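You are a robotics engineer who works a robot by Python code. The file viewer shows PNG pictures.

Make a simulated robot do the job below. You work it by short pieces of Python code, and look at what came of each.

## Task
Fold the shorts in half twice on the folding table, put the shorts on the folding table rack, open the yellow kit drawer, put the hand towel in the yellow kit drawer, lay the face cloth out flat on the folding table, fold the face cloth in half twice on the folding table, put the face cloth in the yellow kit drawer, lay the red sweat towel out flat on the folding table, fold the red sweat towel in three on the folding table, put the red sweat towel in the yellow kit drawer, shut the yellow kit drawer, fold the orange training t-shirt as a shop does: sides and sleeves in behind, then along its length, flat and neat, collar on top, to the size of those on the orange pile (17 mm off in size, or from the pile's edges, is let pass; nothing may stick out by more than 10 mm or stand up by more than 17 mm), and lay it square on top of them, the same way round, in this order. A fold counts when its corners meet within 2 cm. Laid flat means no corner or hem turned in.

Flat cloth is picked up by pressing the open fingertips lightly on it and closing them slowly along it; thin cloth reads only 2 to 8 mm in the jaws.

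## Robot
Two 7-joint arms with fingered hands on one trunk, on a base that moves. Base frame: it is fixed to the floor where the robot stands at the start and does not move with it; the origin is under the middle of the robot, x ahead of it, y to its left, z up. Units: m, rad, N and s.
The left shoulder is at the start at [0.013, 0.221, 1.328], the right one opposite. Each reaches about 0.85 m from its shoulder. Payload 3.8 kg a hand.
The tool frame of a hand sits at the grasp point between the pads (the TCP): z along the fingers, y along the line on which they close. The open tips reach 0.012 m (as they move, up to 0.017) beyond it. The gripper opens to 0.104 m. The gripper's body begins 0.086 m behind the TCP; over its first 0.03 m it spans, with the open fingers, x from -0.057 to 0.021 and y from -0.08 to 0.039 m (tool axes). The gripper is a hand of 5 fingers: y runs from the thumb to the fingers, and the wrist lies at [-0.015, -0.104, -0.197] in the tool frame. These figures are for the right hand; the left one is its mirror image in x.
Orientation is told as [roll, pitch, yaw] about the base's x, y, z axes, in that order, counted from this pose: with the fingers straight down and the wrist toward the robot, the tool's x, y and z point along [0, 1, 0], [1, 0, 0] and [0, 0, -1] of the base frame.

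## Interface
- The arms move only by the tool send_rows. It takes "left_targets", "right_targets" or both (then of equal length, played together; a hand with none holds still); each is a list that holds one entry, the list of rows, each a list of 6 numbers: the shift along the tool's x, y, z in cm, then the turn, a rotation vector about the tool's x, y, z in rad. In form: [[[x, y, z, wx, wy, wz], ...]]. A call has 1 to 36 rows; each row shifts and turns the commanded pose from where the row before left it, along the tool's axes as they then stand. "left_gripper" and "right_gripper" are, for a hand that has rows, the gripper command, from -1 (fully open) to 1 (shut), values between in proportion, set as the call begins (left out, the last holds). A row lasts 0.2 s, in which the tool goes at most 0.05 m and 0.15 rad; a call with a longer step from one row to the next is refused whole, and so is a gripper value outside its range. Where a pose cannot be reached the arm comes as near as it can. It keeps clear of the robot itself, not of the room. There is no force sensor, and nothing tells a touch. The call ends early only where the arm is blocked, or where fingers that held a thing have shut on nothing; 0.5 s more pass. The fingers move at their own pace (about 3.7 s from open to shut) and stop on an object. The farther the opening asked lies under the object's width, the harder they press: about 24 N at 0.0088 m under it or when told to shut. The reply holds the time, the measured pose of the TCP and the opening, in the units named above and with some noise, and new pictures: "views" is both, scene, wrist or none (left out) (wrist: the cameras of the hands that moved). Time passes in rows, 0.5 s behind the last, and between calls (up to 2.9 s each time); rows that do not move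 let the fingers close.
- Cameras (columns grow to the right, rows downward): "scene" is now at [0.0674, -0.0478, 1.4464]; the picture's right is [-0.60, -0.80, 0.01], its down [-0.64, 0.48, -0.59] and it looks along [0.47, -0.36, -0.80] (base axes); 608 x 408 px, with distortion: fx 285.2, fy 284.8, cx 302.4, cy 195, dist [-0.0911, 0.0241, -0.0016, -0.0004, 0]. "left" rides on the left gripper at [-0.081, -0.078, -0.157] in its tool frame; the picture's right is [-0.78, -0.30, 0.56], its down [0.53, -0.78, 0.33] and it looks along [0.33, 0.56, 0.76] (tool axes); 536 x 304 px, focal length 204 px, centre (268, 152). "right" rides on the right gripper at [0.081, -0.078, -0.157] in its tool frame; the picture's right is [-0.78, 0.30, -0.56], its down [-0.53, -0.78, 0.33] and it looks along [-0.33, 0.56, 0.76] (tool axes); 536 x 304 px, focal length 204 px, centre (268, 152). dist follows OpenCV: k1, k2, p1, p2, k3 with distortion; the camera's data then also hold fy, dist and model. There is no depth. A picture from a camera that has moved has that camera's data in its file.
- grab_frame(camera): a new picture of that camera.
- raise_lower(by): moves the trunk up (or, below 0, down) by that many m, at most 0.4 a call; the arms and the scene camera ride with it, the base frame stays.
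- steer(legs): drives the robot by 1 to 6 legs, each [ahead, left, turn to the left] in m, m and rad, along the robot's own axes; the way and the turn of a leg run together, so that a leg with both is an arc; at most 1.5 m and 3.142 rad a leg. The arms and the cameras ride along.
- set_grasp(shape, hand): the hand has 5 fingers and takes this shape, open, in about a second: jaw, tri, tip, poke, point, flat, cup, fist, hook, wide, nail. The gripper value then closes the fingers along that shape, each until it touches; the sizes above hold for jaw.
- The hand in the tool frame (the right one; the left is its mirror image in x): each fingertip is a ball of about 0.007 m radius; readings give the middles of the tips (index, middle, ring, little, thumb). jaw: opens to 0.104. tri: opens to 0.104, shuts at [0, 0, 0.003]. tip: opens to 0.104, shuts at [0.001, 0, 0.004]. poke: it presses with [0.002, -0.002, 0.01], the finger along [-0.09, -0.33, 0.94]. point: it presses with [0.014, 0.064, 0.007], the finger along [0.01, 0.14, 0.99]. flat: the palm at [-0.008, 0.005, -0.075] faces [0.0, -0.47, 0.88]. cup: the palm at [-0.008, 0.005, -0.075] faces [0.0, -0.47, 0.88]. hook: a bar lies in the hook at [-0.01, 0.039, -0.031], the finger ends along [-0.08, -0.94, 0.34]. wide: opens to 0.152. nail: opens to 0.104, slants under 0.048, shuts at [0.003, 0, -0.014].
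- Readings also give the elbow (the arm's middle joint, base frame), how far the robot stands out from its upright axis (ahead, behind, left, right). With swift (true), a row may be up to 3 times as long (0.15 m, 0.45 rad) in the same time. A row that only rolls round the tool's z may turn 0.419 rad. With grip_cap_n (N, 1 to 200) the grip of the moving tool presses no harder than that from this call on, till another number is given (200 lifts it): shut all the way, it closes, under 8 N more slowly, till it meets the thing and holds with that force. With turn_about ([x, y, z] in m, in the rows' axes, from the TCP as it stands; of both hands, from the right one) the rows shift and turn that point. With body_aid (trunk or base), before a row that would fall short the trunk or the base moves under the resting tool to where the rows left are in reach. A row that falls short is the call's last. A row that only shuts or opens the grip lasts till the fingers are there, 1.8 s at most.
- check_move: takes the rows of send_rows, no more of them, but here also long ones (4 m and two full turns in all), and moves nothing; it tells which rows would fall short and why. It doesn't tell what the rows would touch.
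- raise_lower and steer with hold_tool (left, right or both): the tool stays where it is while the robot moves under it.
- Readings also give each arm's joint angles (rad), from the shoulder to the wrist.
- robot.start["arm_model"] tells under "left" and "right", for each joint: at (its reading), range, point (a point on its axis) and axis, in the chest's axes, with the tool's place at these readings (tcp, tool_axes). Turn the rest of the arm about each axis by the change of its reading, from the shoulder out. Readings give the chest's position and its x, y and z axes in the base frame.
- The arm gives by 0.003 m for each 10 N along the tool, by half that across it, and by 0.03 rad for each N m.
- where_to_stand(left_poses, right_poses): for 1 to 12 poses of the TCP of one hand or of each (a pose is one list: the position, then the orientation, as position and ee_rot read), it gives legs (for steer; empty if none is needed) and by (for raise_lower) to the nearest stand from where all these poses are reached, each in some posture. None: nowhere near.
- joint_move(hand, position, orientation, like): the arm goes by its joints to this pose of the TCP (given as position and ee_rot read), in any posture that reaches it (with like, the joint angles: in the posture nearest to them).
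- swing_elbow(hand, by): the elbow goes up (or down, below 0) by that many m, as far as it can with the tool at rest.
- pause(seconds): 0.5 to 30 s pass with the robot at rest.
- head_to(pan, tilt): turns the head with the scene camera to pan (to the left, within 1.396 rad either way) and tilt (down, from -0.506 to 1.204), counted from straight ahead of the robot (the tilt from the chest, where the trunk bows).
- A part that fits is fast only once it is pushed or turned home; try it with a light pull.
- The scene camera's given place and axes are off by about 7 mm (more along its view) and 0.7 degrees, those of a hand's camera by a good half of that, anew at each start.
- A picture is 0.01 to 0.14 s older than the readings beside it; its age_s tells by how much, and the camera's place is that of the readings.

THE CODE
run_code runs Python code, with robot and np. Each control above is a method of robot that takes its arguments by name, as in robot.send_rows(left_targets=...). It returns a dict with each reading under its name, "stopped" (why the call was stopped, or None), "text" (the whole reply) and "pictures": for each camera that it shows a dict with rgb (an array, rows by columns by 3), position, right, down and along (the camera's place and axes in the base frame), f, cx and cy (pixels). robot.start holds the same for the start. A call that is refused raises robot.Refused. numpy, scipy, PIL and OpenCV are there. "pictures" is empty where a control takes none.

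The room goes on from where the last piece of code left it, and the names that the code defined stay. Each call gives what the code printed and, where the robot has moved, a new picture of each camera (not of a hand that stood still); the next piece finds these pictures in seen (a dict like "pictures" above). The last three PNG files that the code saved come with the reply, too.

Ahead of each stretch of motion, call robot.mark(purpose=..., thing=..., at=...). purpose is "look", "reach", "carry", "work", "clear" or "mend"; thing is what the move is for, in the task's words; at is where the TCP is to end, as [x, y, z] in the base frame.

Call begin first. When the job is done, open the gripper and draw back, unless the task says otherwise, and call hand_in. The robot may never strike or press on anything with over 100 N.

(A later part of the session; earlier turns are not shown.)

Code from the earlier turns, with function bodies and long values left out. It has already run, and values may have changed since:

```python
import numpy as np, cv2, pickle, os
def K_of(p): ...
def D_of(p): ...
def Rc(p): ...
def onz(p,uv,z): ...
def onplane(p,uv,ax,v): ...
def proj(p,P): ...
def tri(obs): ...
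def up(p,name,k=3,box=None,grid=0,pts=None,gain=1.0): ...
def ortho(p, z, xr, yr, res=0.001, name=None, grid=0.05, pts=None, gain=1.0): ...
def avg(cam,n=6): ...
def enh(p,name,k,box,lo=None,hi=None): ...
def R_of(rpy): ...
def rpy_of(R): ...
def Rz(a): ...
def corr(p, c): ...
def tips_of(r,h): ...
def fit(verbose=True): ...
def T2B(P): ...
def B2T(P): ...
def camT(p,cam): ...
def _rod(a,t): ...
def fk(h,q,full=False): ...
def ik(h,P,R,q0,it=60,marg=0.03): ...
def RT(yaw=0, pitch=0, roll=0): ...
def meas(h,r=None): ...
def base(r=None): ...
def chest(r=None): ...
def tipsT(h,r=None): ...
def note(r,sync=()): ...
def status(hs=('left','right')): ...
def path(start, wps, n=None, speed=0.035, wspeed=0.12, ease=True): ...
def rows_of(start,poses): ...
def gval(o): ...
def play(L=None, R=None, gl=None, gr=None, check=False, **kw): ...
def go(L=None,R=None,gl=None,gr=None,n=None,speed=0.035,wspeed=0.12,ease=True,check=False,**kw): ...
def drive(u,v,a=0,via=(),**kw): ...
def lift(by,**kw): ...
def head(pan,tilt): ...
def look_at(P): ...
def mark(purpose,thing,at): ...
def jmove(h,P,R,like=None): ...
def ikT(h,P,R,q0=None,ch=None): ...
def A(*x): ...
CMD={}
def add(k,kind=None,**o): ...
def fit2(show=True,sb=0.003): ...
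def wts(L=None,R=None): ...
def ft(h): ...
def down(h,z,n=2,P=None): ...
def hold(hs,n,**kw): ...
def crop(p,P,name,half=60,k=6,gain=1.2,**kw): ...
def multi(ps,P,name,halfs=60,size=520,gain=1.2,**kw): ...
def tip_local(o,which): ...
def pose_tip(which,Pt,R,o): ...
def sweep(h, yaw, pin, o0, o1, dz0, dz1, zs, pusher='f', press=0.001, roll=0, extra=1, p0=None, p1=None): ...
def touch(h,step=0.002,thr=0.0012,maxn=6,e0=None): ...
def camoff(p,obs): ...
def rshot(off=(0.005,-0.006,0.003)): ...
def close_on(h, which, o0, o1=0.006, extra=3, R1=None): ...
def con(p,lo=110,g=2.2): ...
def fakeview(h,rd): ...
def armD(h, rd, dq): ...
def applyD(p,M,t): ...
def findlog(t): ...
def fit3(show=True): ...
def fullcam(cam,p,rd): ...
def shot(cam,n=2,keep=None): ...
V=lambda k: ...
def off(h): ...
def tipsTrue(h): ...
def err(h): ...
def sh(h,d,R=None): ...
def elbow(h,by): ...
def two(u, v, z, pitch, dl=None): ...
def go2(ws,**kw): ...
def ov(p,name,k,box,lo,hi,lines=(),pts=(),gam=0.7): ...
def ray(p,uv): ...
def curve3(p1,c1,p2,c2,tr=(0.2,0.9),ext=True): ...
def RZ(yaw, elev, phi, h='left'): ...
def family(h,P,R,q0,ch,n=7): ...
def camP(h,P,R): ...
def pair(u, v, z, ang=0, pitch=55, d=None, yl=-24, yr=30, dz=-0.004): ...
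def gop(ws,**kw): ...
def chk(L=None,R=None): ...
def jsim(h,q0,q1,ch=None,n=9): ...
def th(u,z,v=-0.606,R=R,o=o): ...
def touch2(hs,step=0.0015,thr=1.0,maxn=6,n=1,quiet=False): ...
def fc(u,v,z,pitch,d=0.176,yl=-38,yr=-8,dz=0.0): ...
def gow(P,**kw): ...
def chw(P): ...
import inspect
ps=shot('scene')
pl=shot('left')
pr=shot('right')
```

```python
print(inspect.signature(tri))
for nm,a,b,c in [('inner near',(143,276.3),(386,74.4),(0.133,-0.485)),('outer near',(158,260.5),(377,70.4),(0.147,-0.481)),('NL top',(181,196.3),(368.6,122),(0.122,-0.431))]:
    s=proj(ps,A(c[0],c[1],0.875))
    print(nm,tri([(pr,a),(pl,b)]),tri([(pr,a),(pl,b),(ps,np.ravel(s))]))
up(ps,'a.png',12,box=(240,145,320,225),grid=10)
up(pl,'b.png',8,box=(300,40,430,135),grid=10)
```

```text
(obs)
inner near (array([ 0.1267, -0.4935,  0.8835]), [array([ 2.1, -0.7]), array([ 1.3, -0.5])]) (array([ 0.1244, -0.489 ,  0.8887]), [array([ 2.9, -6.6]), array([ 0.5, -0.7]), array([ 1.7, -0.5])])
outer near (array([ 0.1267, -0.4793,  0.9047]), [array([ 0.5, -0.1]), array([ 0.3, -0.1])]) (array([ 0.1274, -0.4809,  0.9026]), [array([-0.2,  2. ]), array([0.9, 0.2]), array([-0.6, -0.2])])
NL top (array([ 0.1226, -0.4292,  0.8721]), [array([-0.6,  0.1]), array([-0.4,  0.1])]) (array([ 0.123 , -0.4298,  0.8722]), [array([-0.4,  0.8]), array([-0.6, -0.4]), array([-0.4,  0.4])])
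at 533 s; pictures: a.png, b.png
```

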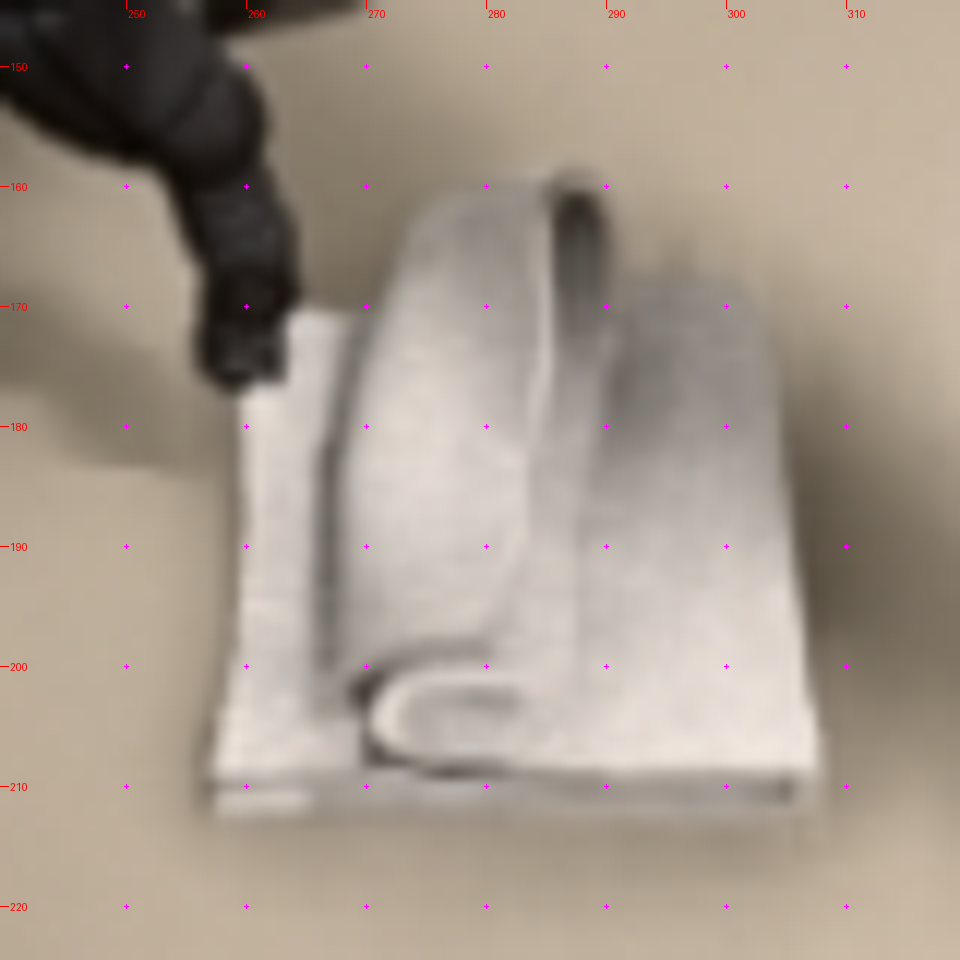

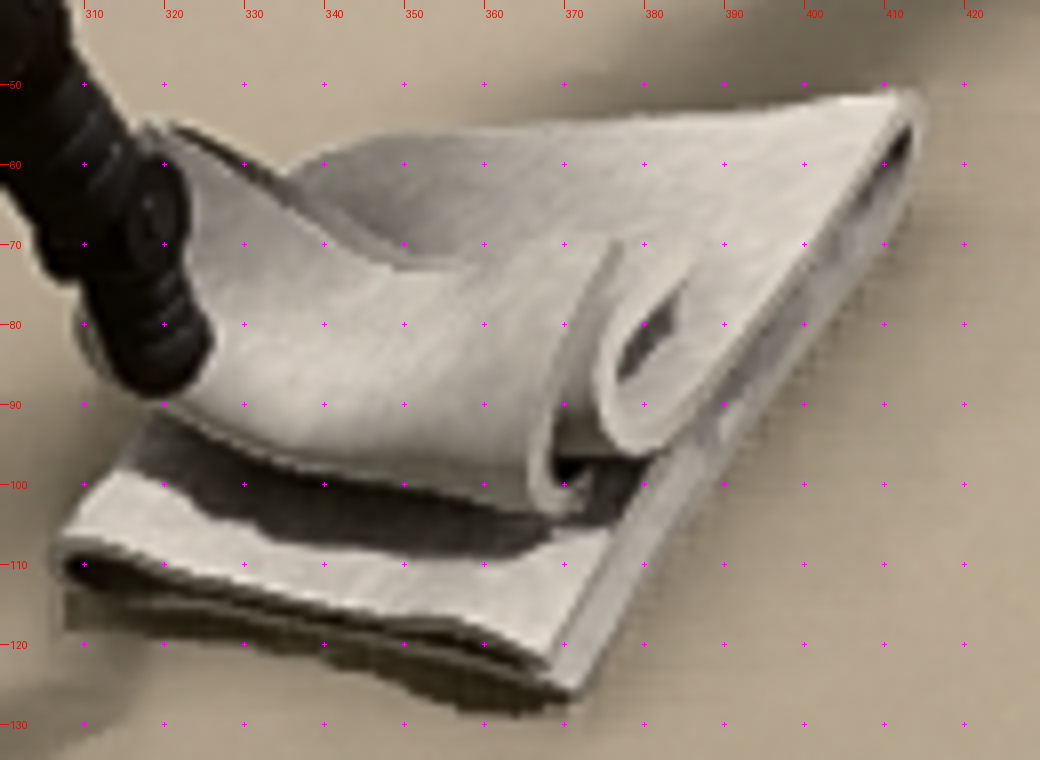

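```python
o_=0.06
def thumb_at(P,R,h='right',o=0.06): return (A(*P)-off(h)-R@tip_local(o,'t'),R)
print(off('right'),off('left'))
Rf=RT(88,35)
W=[thumb_at((0.172,-0.49,0.93),RT(88,22)),thumb_at((0.172,-0.512,0.905),Rf),thumb_at((0.172,-0.510,0.887),Rf)]
W2=[thumb_at((0.172,-0.488,0.886),Rf),thumb_at((0.172,-0.474,0.897),Rf),thumb_at((0.172,-0.456,0.906),Rf)]
if chk(R=W+W2):
    mark('mend','face cloth',W2[-1][0])
    go(R=W)
    pl0=shot('left')
    go(R=W2,n=7)
    status(['right'])
    ps=shot('scene');pl=shot('left');pr=shot('right')
    up(pl0,'a.png',5,box=(260,0,460,160));up(pl,'b.png',5,box=(260,0,460,160));up(pr,'c.png',4,box=(100,60,360,304))
```

```text
[ 0.0025 -0.0008  0.0021] [-0.0002  0.0008 -0.0014]
every row is in reach
t 537.3 base [-0.3172 -0.4912 -0.0025] chest [-0.3311 -0.4966  1.2436] trunk [-0.315, 0.141] out [0.55, 0.35, 0.56, 0.35]
  right [ 0.1708 -0.4258  0.9285] err [ 0.3146 -0.3347  0.7465] mm [ 0.    -0.004  0.003] open 0.0592 q [0.611, 0.222, -0.571, 1.337, 1.609, -1.133, -1.251] elb [-0.1179 -0.767   1.0101]
at 537 s; pictures: scene, right, a.png, b.png, c.png
```

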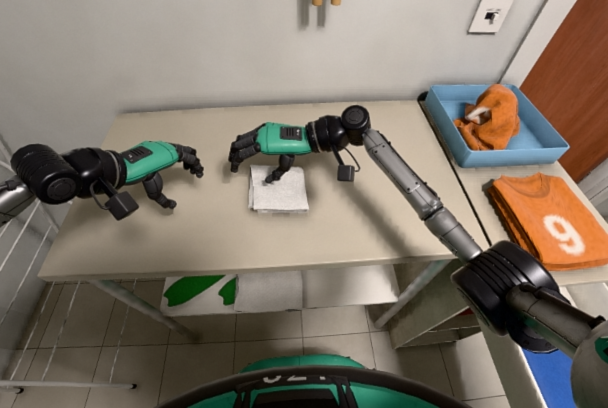

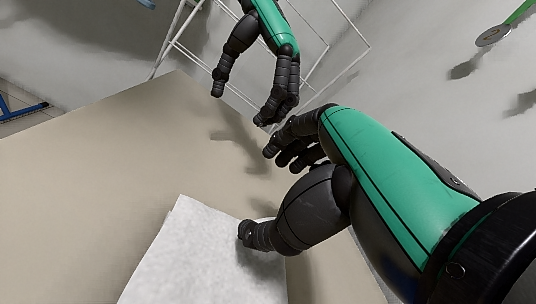

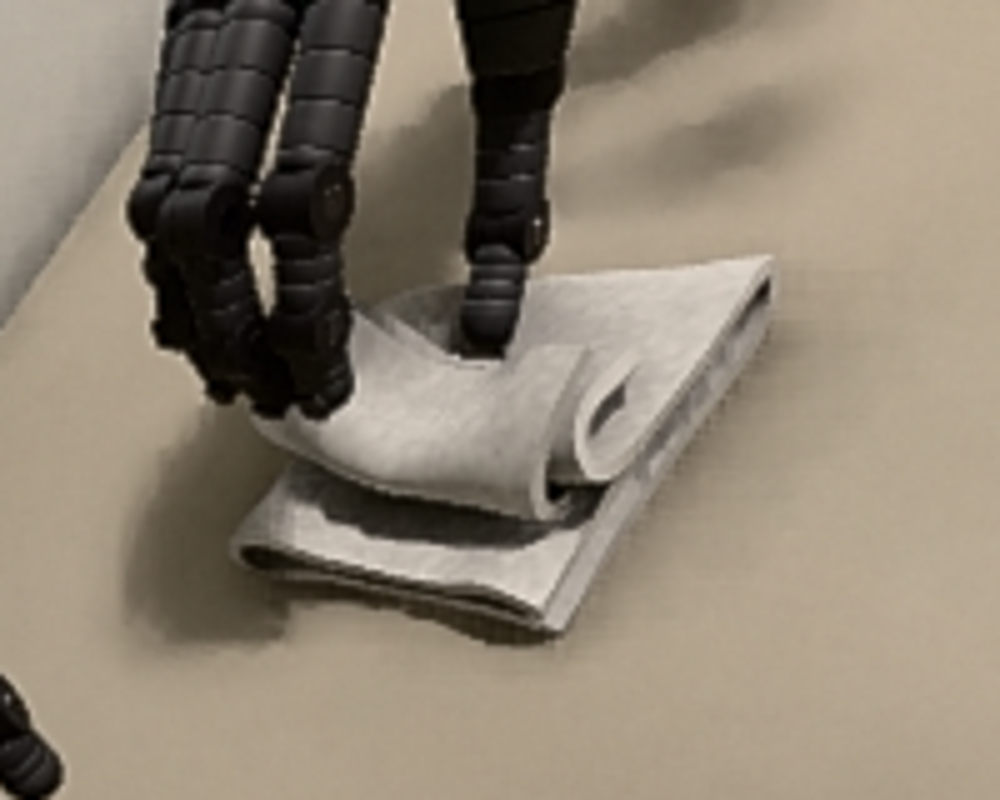

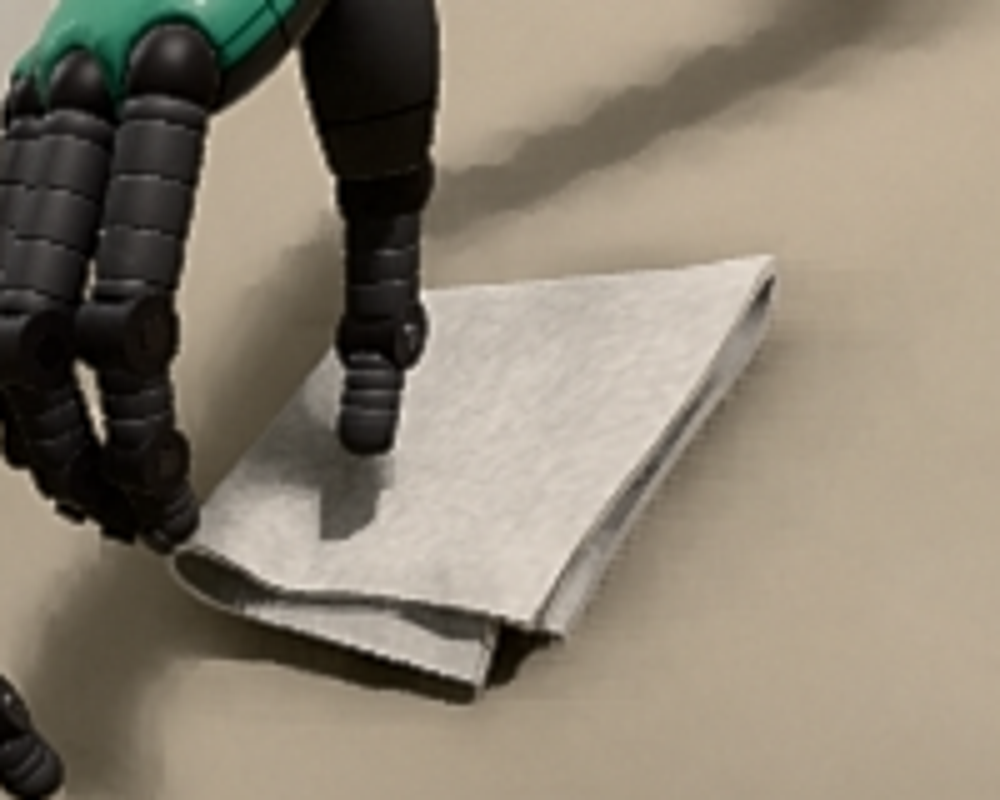

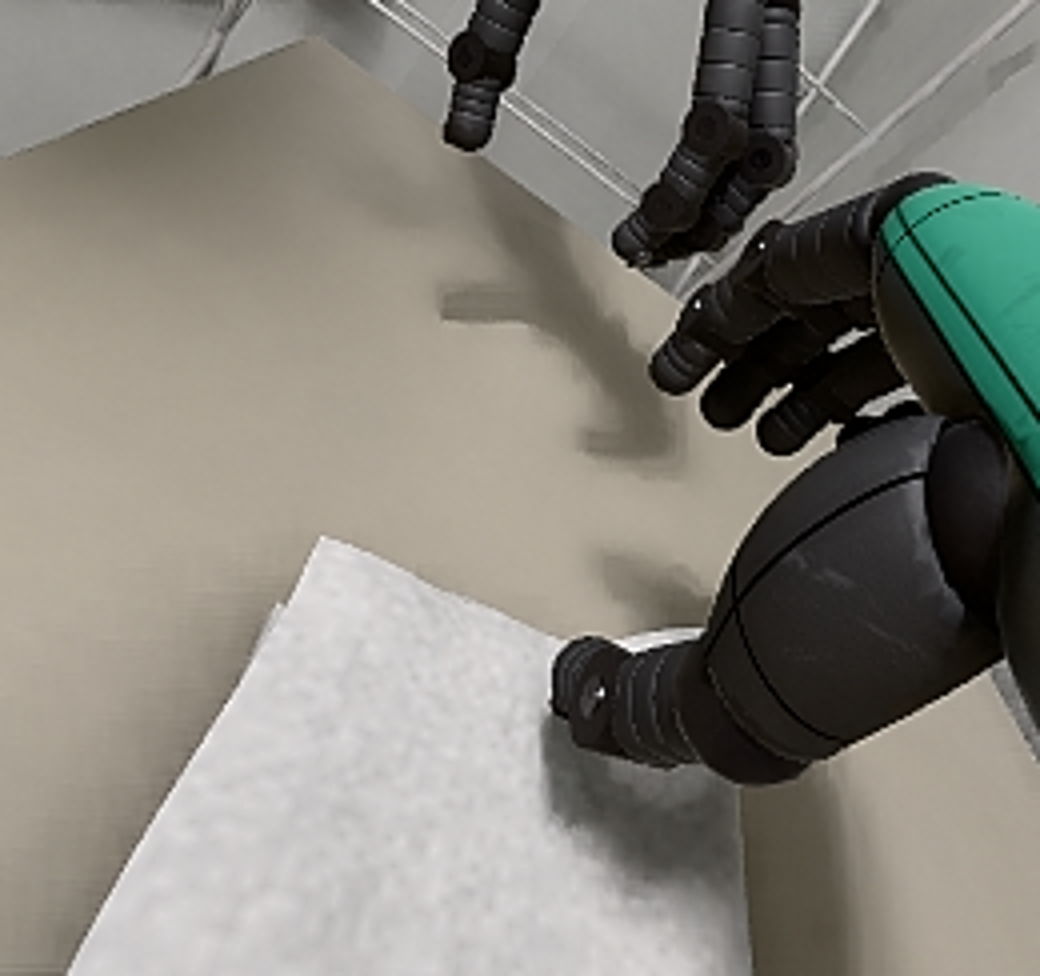

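```python
up(ps,'a.png',12,box=(235,150,320,225),grid=10)
up(pl,'b.png',8,box=(285,45,425,150),grid=10)
up(pr,'c.png',10,box=(140,180,230,270),grid=10)
for z in (0.862,0.866,0.87,0.875,0.88): print(z,onz(pl,(355.6,137.6),z),onz(pl,(367,124.4),z),onz(pl,(372.4,127),z))
```

```text
0.862 [ 0.1329 -0.4103  0.862 ] [ 0.1285 -0.4319  0.862 ] [ 0.1203 -0.4296  0.862 ]
0.866 [ 0.1304 -0.4084  0.866 ] [ 0.1261 -0.4296  0.866 ] [ 0.1181 -0.4274  0.866 ]
0.87 [ 0.1279 -0.4065  0.87  ] [ 0.1237 -0.4273  0.87  ] [ 0.1158 -0.4251  0.87  ]
0.875 [ 0.1248 -0.4041  0.875 ] [ 0.1207 -0.4244  0.875 ] [ 0.113  -0.4223  0.875 ]
0.88 [ 0.1217 -0.4017  0.88  ] [ 0.1177 -0.4216  0.88  ] [ 0.1102 -0.4194  0.88  ]
at 537 s; pictures: a.png, b.png, c.png
```

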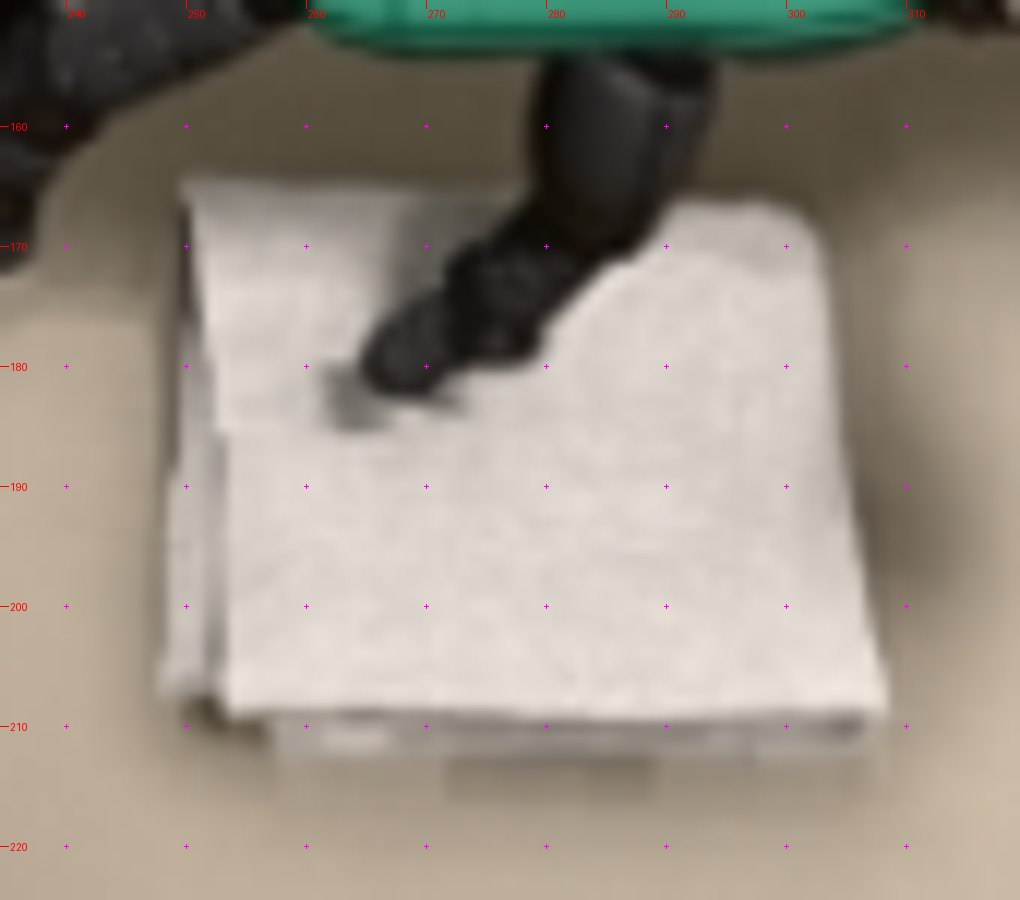

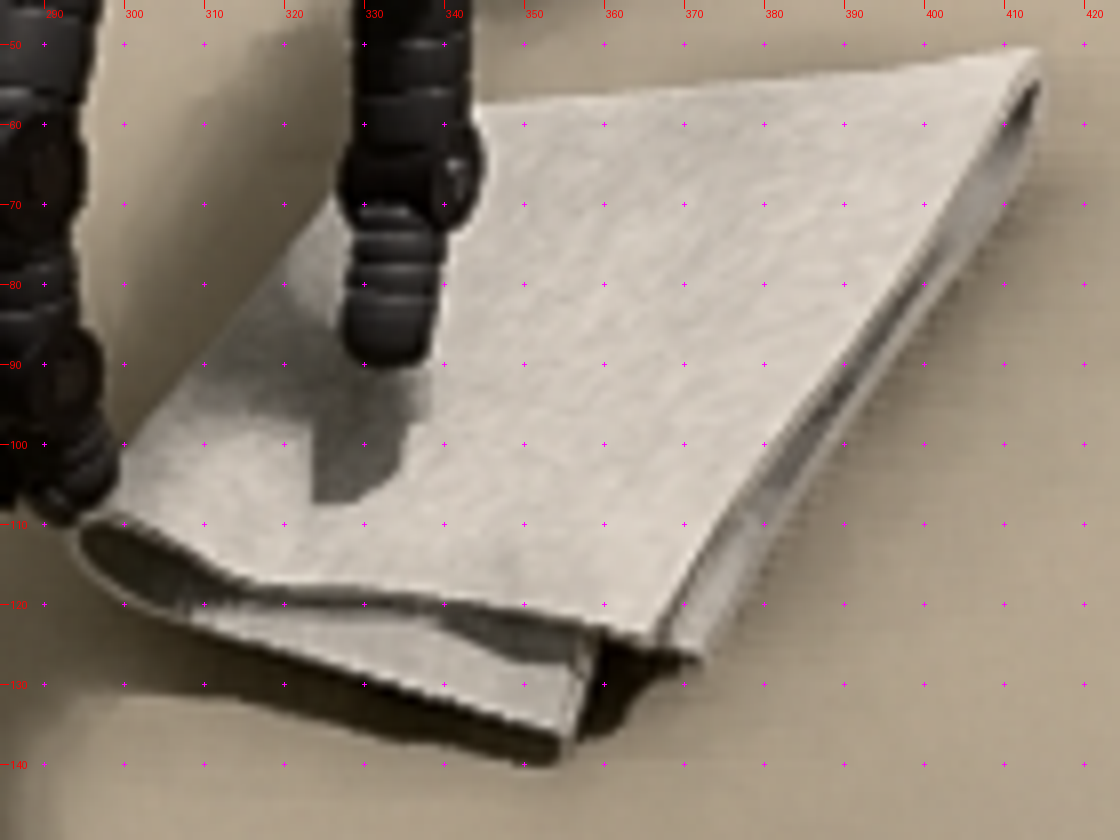

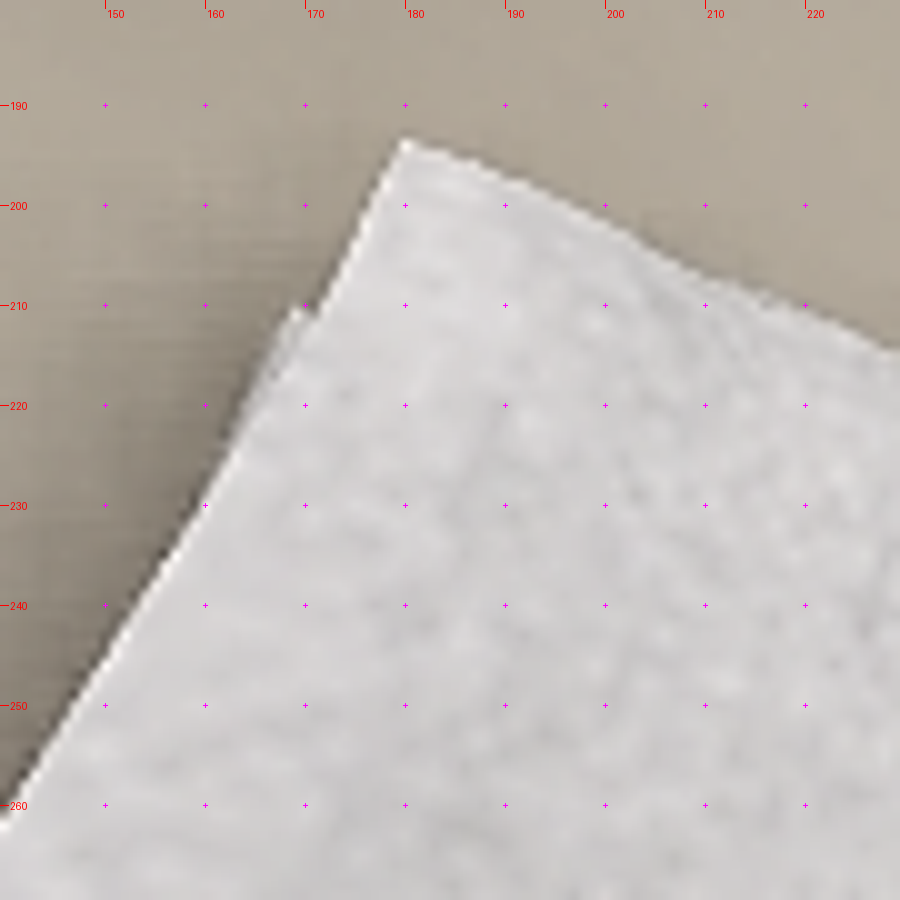

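```python
print(onz(ps,(248.5,190),0.872),tri([(ps,(248.2,207)),(pl,(355.6,137.6))]),tri([(ps,(253.5,208.8)),(pl,(367,124.4)),(pr,(180,193.5))]))
def fing_at(P,R,h='right',o=0.06): return (A(*P)-off(h)-R@tip_local(o,'f'),R)
Rp=RT(90,-17)
o2=0.095
W=[fing_at((0.168,-0.385,0.915),RT(90,0),o=0.08),fing_at((0.168,-0.388,0.885),Rp,o=o2),fing_at((0.168,-0.392,0.8695),Rp,o=o2)]
W2=[fing_at((0.168,-0.415,0.8705),Rp,o=o2)]
print(W[-1][0]+Rp@tip_local(o2,'t'))
if chk(R=W+W2):
    mark('mend','face cloth',W2[-1][0])
    go(R=W,gr=gval(o2))
    status(['right']); print(tipsTrue('right'))
    pl0=shot('left');up(pl0,'a.png',6,box=(260,30,440,170))
    ps=shot('scene');up(ps,'b.png',10,box=(225,150,320,225),grid=10)
```

```text
[ 0.1757 -0.4098  0.872 ] (array([ 0.1335, -0.4098,  0.8644]), [array([-0. ,  0.8]), array([-1.2, -0.8])]) (array([ 0.1194, -0.4228,  0.8795]), [array([-0.5,  0.3]), array([-0.7, -0.9]), array([-0.9,  0.6])])
[ 0.1661 -0.4976  0.9015]
every row is in reach
t 539.9 base [-0.3172 -0.4912 -0.0025] chest [-0.3313 -0.4965  1.2436] trunk [-0.315, 0.141] out [0.55, 0.35, 0.56, 0.35]
  right [ 0.1665 -0.4447  0.8884] err [ 0.3284 -0.9554  0.7052] mm [-0.    -0.     0.001] open 0.095 q [0.997, 0.108, -1.023, 1.218, 1.042, -1.443, -0.696] elb [-0.0457 -0.7245  1.0818]
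[[ 0.1633 -0.3955  0.8713]
 [ 0.1803 -0.3955  0.8705]
 [ 0.1957 -0.3931  0.873 ]
 [ 0.2126 -0.3895  0.8912]
 [ 0.1697 -0.4995  0.9039]]
at 540 s; pictures: scene, right, a.png, b.png
```

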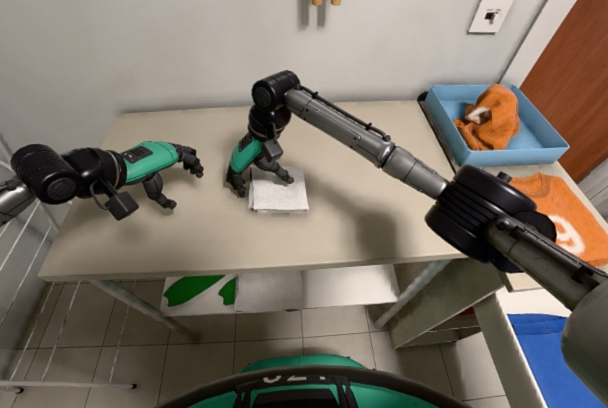

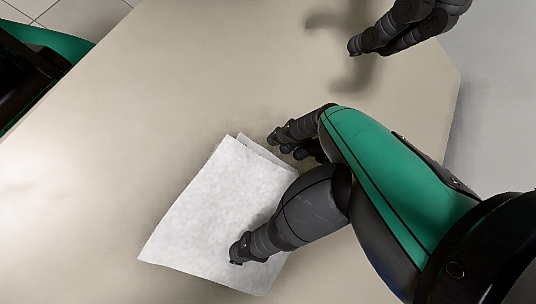

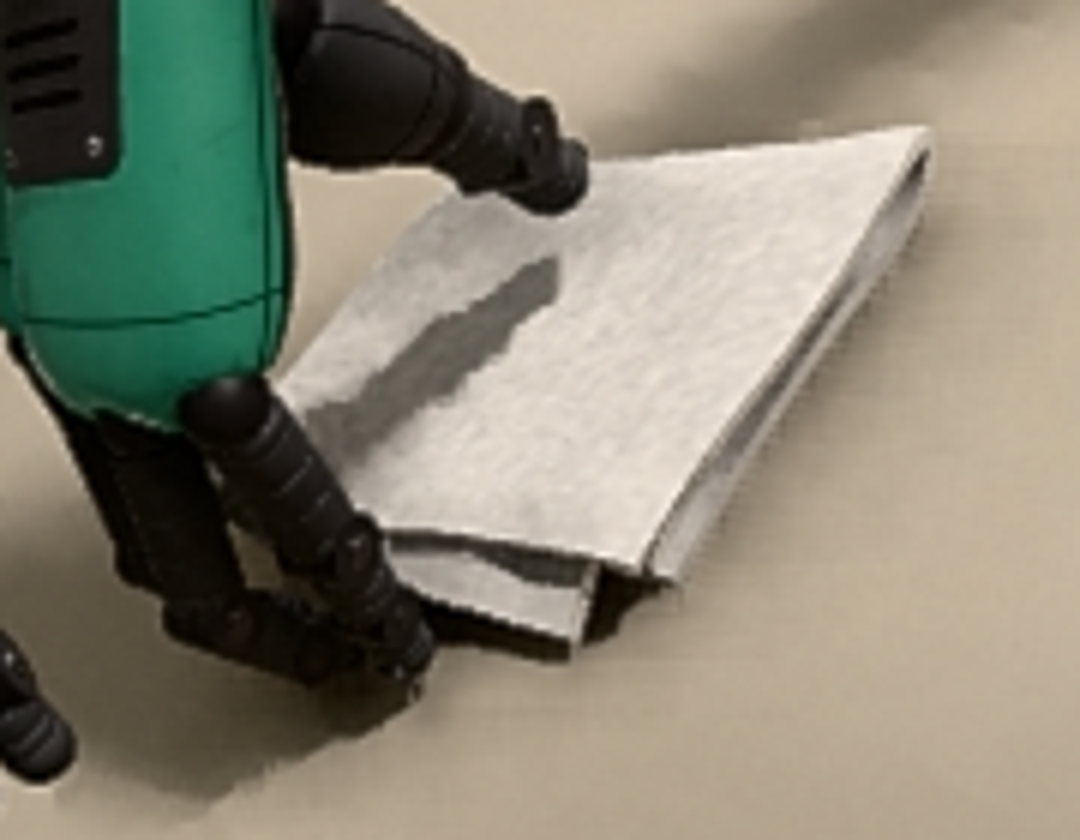

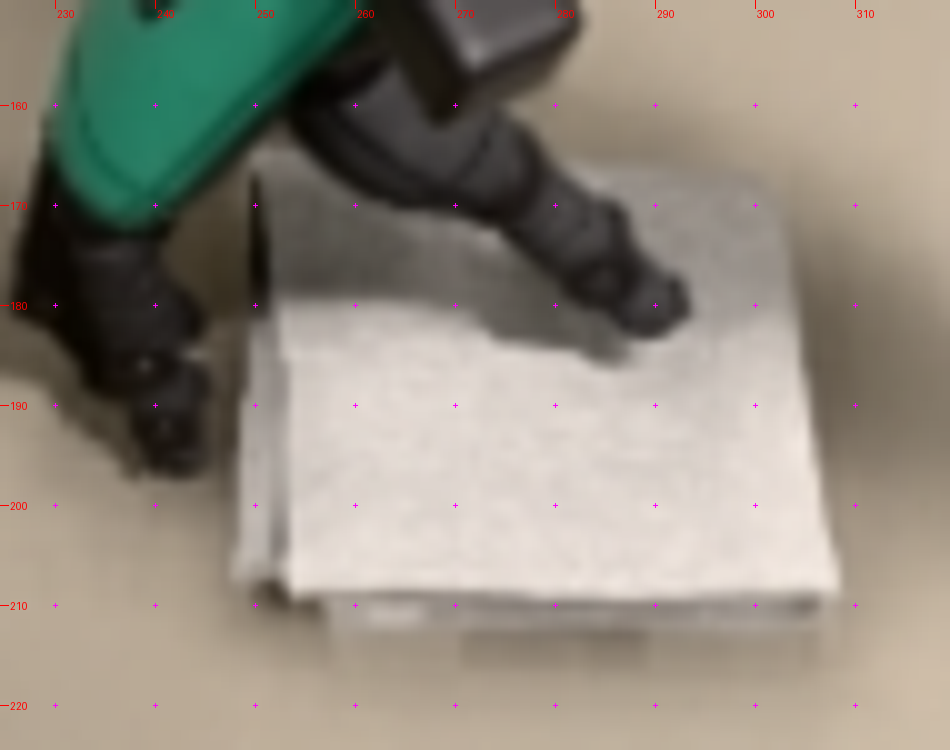

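```python
P,R=CMD['right']
go(R=[(P+A(0,-0.007,-0.0015),R),(P+A(0,-0.022,-0.001),R)],n=6)
status(['right'])
pl=shot('left');up(pl,'a.png',6,box=(260,30,440,170))
ps=shot('scene');up(ps,'b.png',10,box=(225,150,320,225),grid=10)
pr=shot('right');up(pr,'c.png',5,box=(120,110,330,304))
```

```text
t 541.4 base [-0.3172 -0.4912 -0.0025] chest [-0.3313 -0.4965  1.2436] trunk [-0.315, 0.141] out [0.55, 0.35, 0.56, 0.35]
  right [ 0.1665 -0.4661  0.8872] err [ 0.313  -0.2618  0.5052] mm [ 0.002 -0.002  0.001] open 0.095 q [0.974, 0.169, -1.007, 1.274, 1.054, -1.454, -0.71] elb [-0.0498 -0.7423  1.0771]
at 541 s; pictures: scene, right, a.png, b.png, c.png
```

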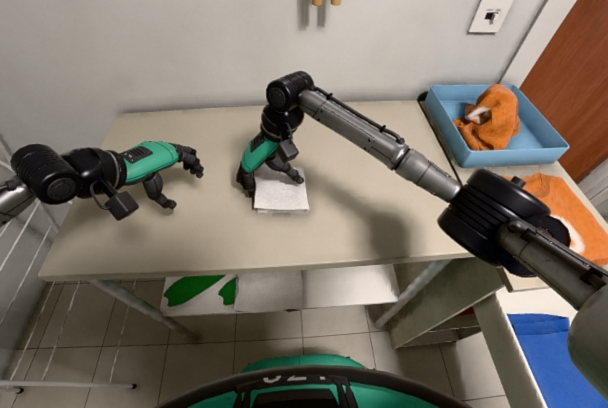

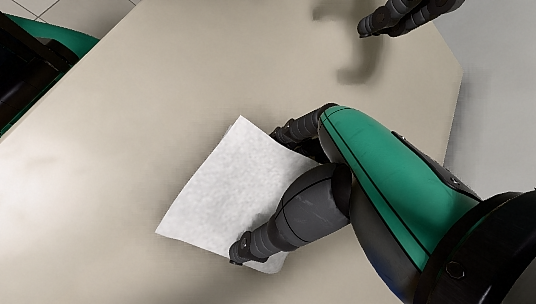

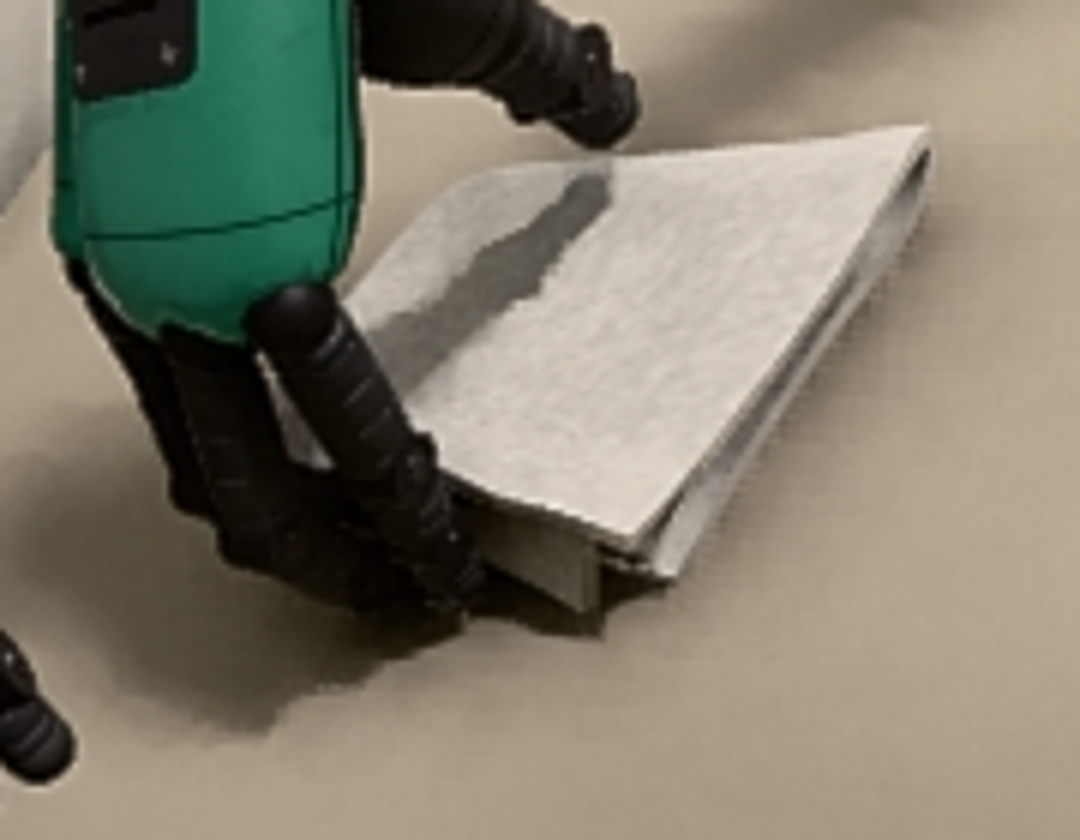

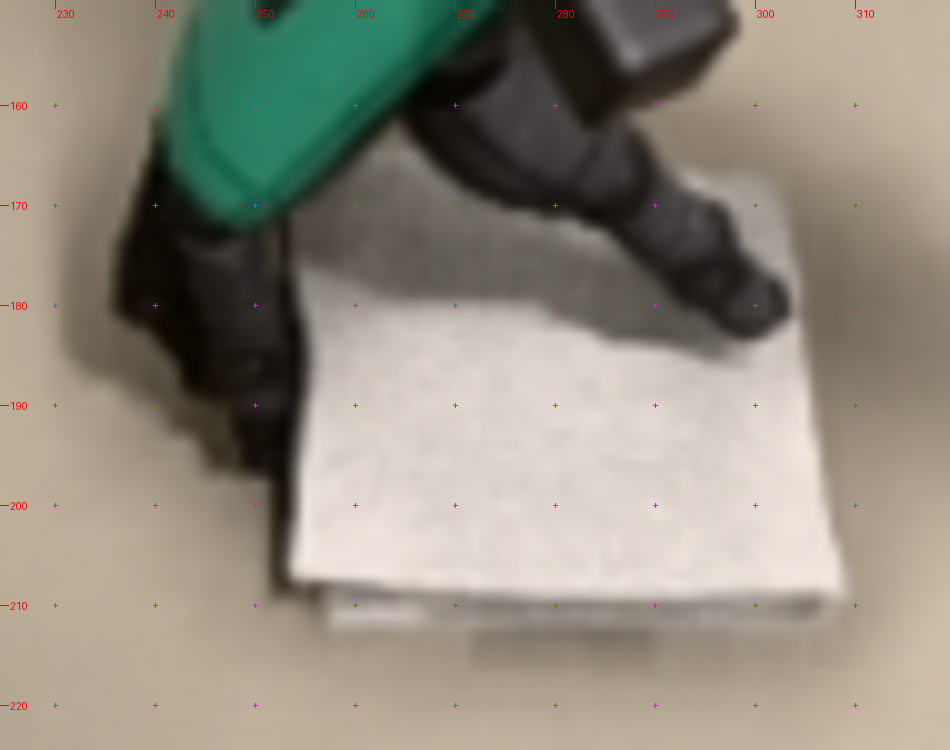

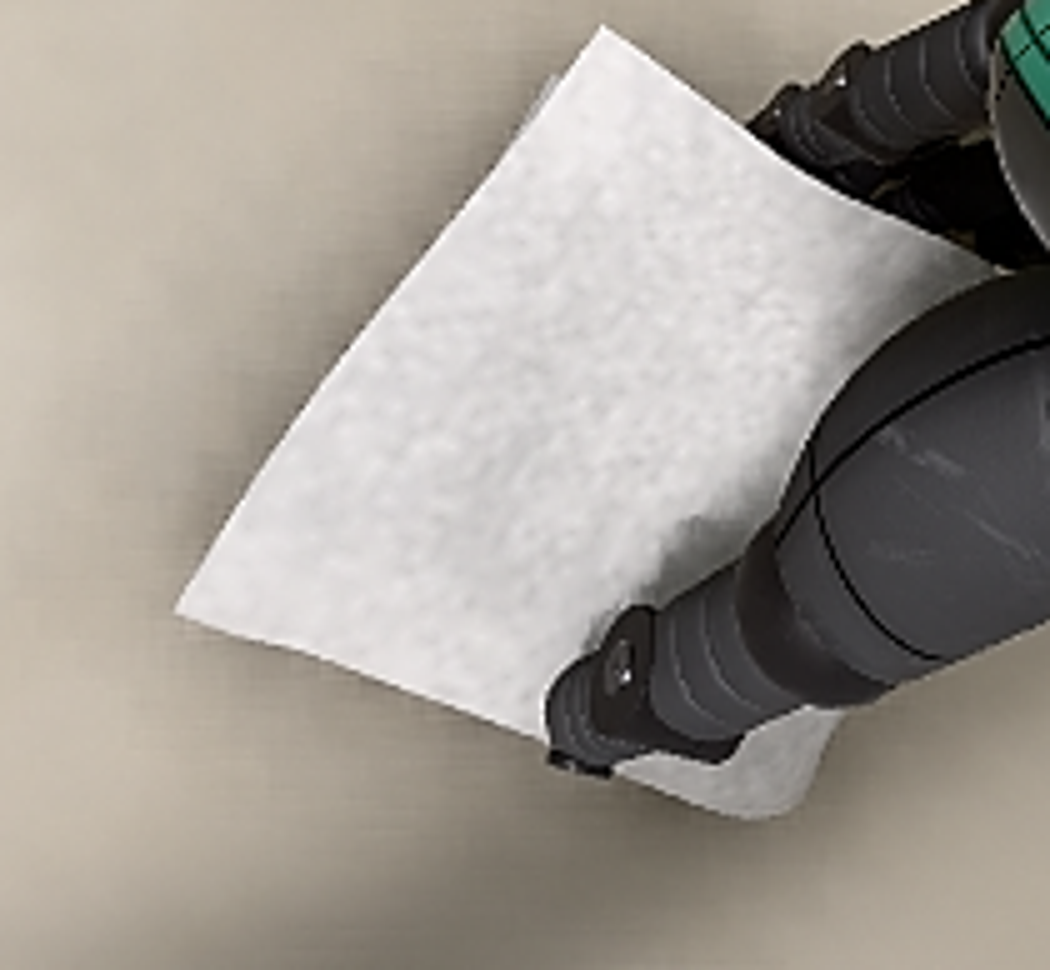

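```python
P,R=CMD['right']
go(R=[(P+A(0,-0.001,0.009),R),(P+A(0,-0.006,0.019),R)],n=5)
status(['right']);print(tipsTrue('right'))
pl=shot('left');up(pl,'a.png',6,box=(260,20,440,160))
ps=shot('scene');up(ps,'b.png',10,box=(225,150,320,225),grid=10)
pr=shot('right');up(pr,'c.png',5,box=(120,110,330,304))
```

```text
t 542.9 base [-0.3172 -0.4912 -0.0025] chest [-0.3313 -0.4964  1.2436] trunk [-0.315, 0.141] out [0.55, 0.35, 0.56, 0.35]
  right [ 0.1663 -0.4723  0.9062] err [ 0.148  -0.5246  0.5052] mm [-0.    -0.002  0.001] open 0.095 q [0.991, 0.19, -0.99, 1.319, 1.07, -1.494, -0.693] elb [-0.0468 -0.7486  1.0821]
[[ 0.1629 -0.423   0.8891]
 [ 0.1799 -0.4229  0.8883]
 [ 0.1953 -0.4206  0.8908]
 [ 0.2121 -0.417   0.9091]
 [ 0.1693 -0.5269  0.9216]]
at 543 s; pictures: scene, right, a.png, b.png, c.png
```

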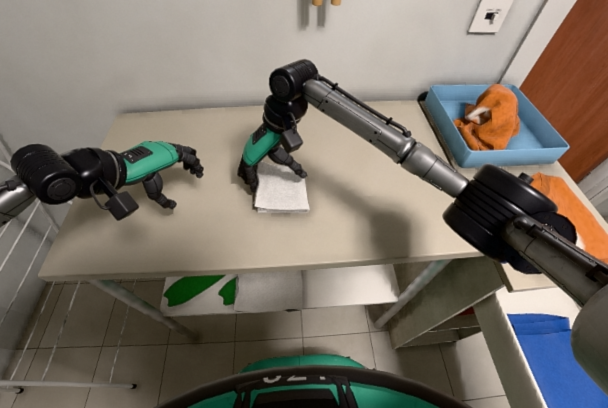

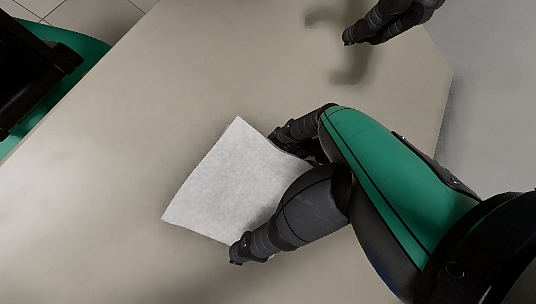

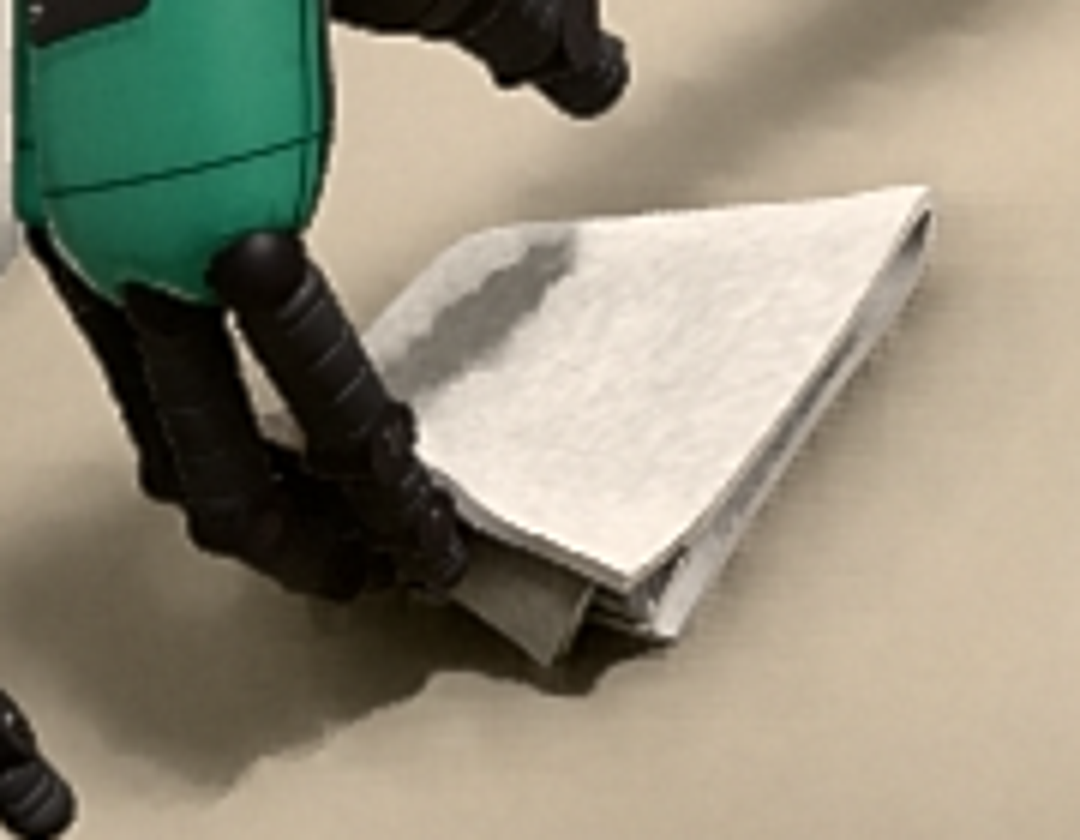

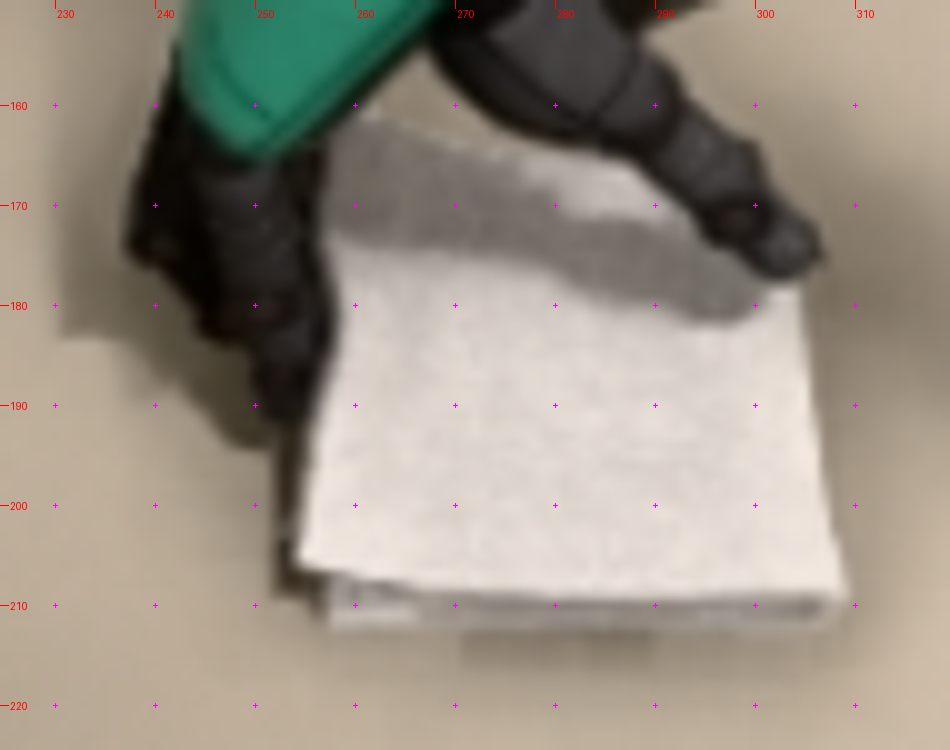

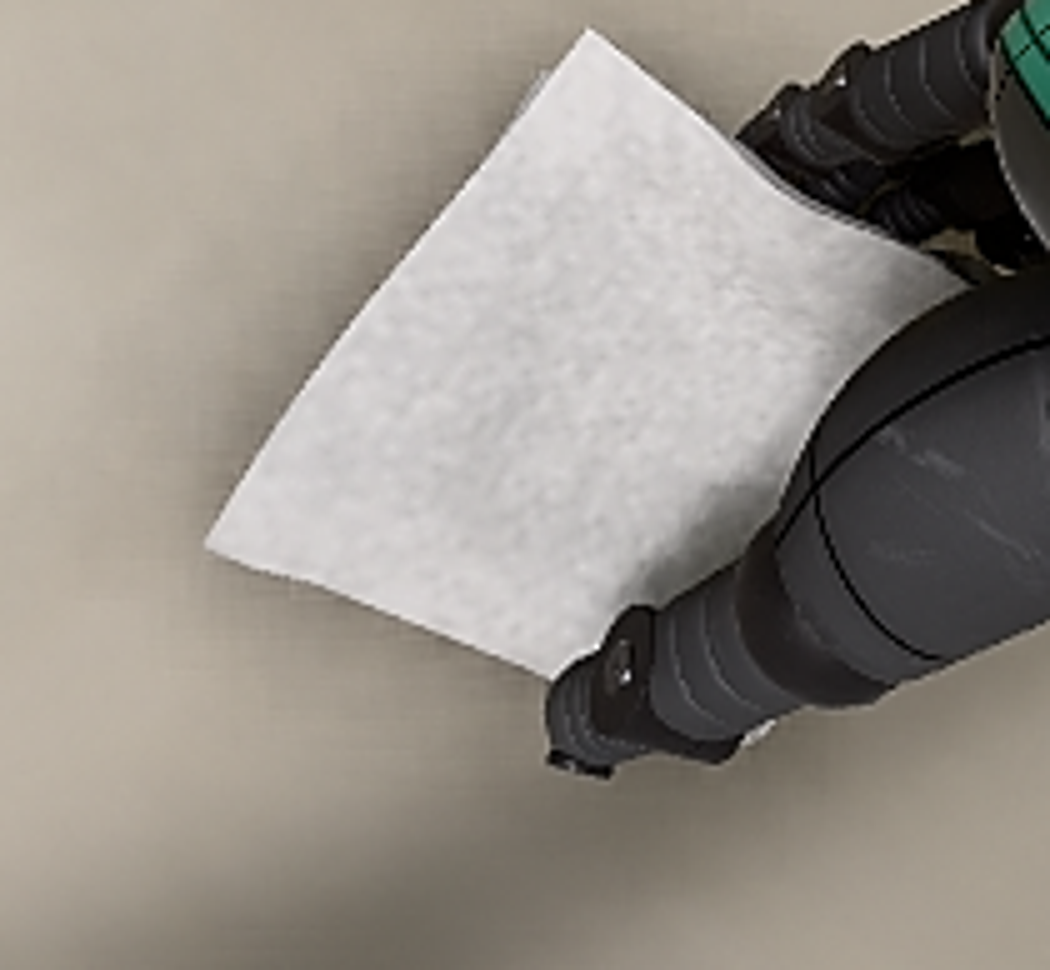

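```python
P,R=CMD['right']
F0=P+R@tip_local(0.095,'f')
rows=[]
N=17
for i in range(1,N+2):
    s=np.clip((i-0.5)/N,0,1); o=0.095+(0.006-0.095)*s
    rows.append((F0+A(0,-0.003,0.006)*s-R@tip_local(o,'f'),R))
play(R=rows,gr=1)
status(['right']);print(tipsTrue('right'))
pl=shot('left');up(pl,'a.png',6,box=(260,20,440,160))
ps=shot('scene');up(ps,'b.png',10,box=(225,150,320,225),grid=10)
pr=shot('right');up(pr,'c.png',5,box=(120,110,330,304))
```

```text
t 547.1 base [-0.3172 -0.4912 -0.0025] chest [-0.3313 -0.4965  1.2436] trunk [-0.315, 0.141] out [0.55, 0.35, 0.56, 0.35]
  right [ 0.1658 -0.4333  0.8994] err [-0.3336 -1.0322  0.7157] mm [-0.    -0.     0.003] open 0.0226 q [1.012, 0.079, -1.018, 1.206, 1.037, -1.461, -0.681] elb [-0.042  -0.715   1.0859]
[[ 0.163  -0.3808  0.8826]
 [ 0.1798 -0.4355  0.8964]
 [ 0.1953 -0.4339  0.901 ]
 [ 0.2112 -0.4288  0.9124]
 [ 0.1668 -0.448   0.9019]]
at 547 s; pictures: scene, right, a.png, b.png, c.png
```

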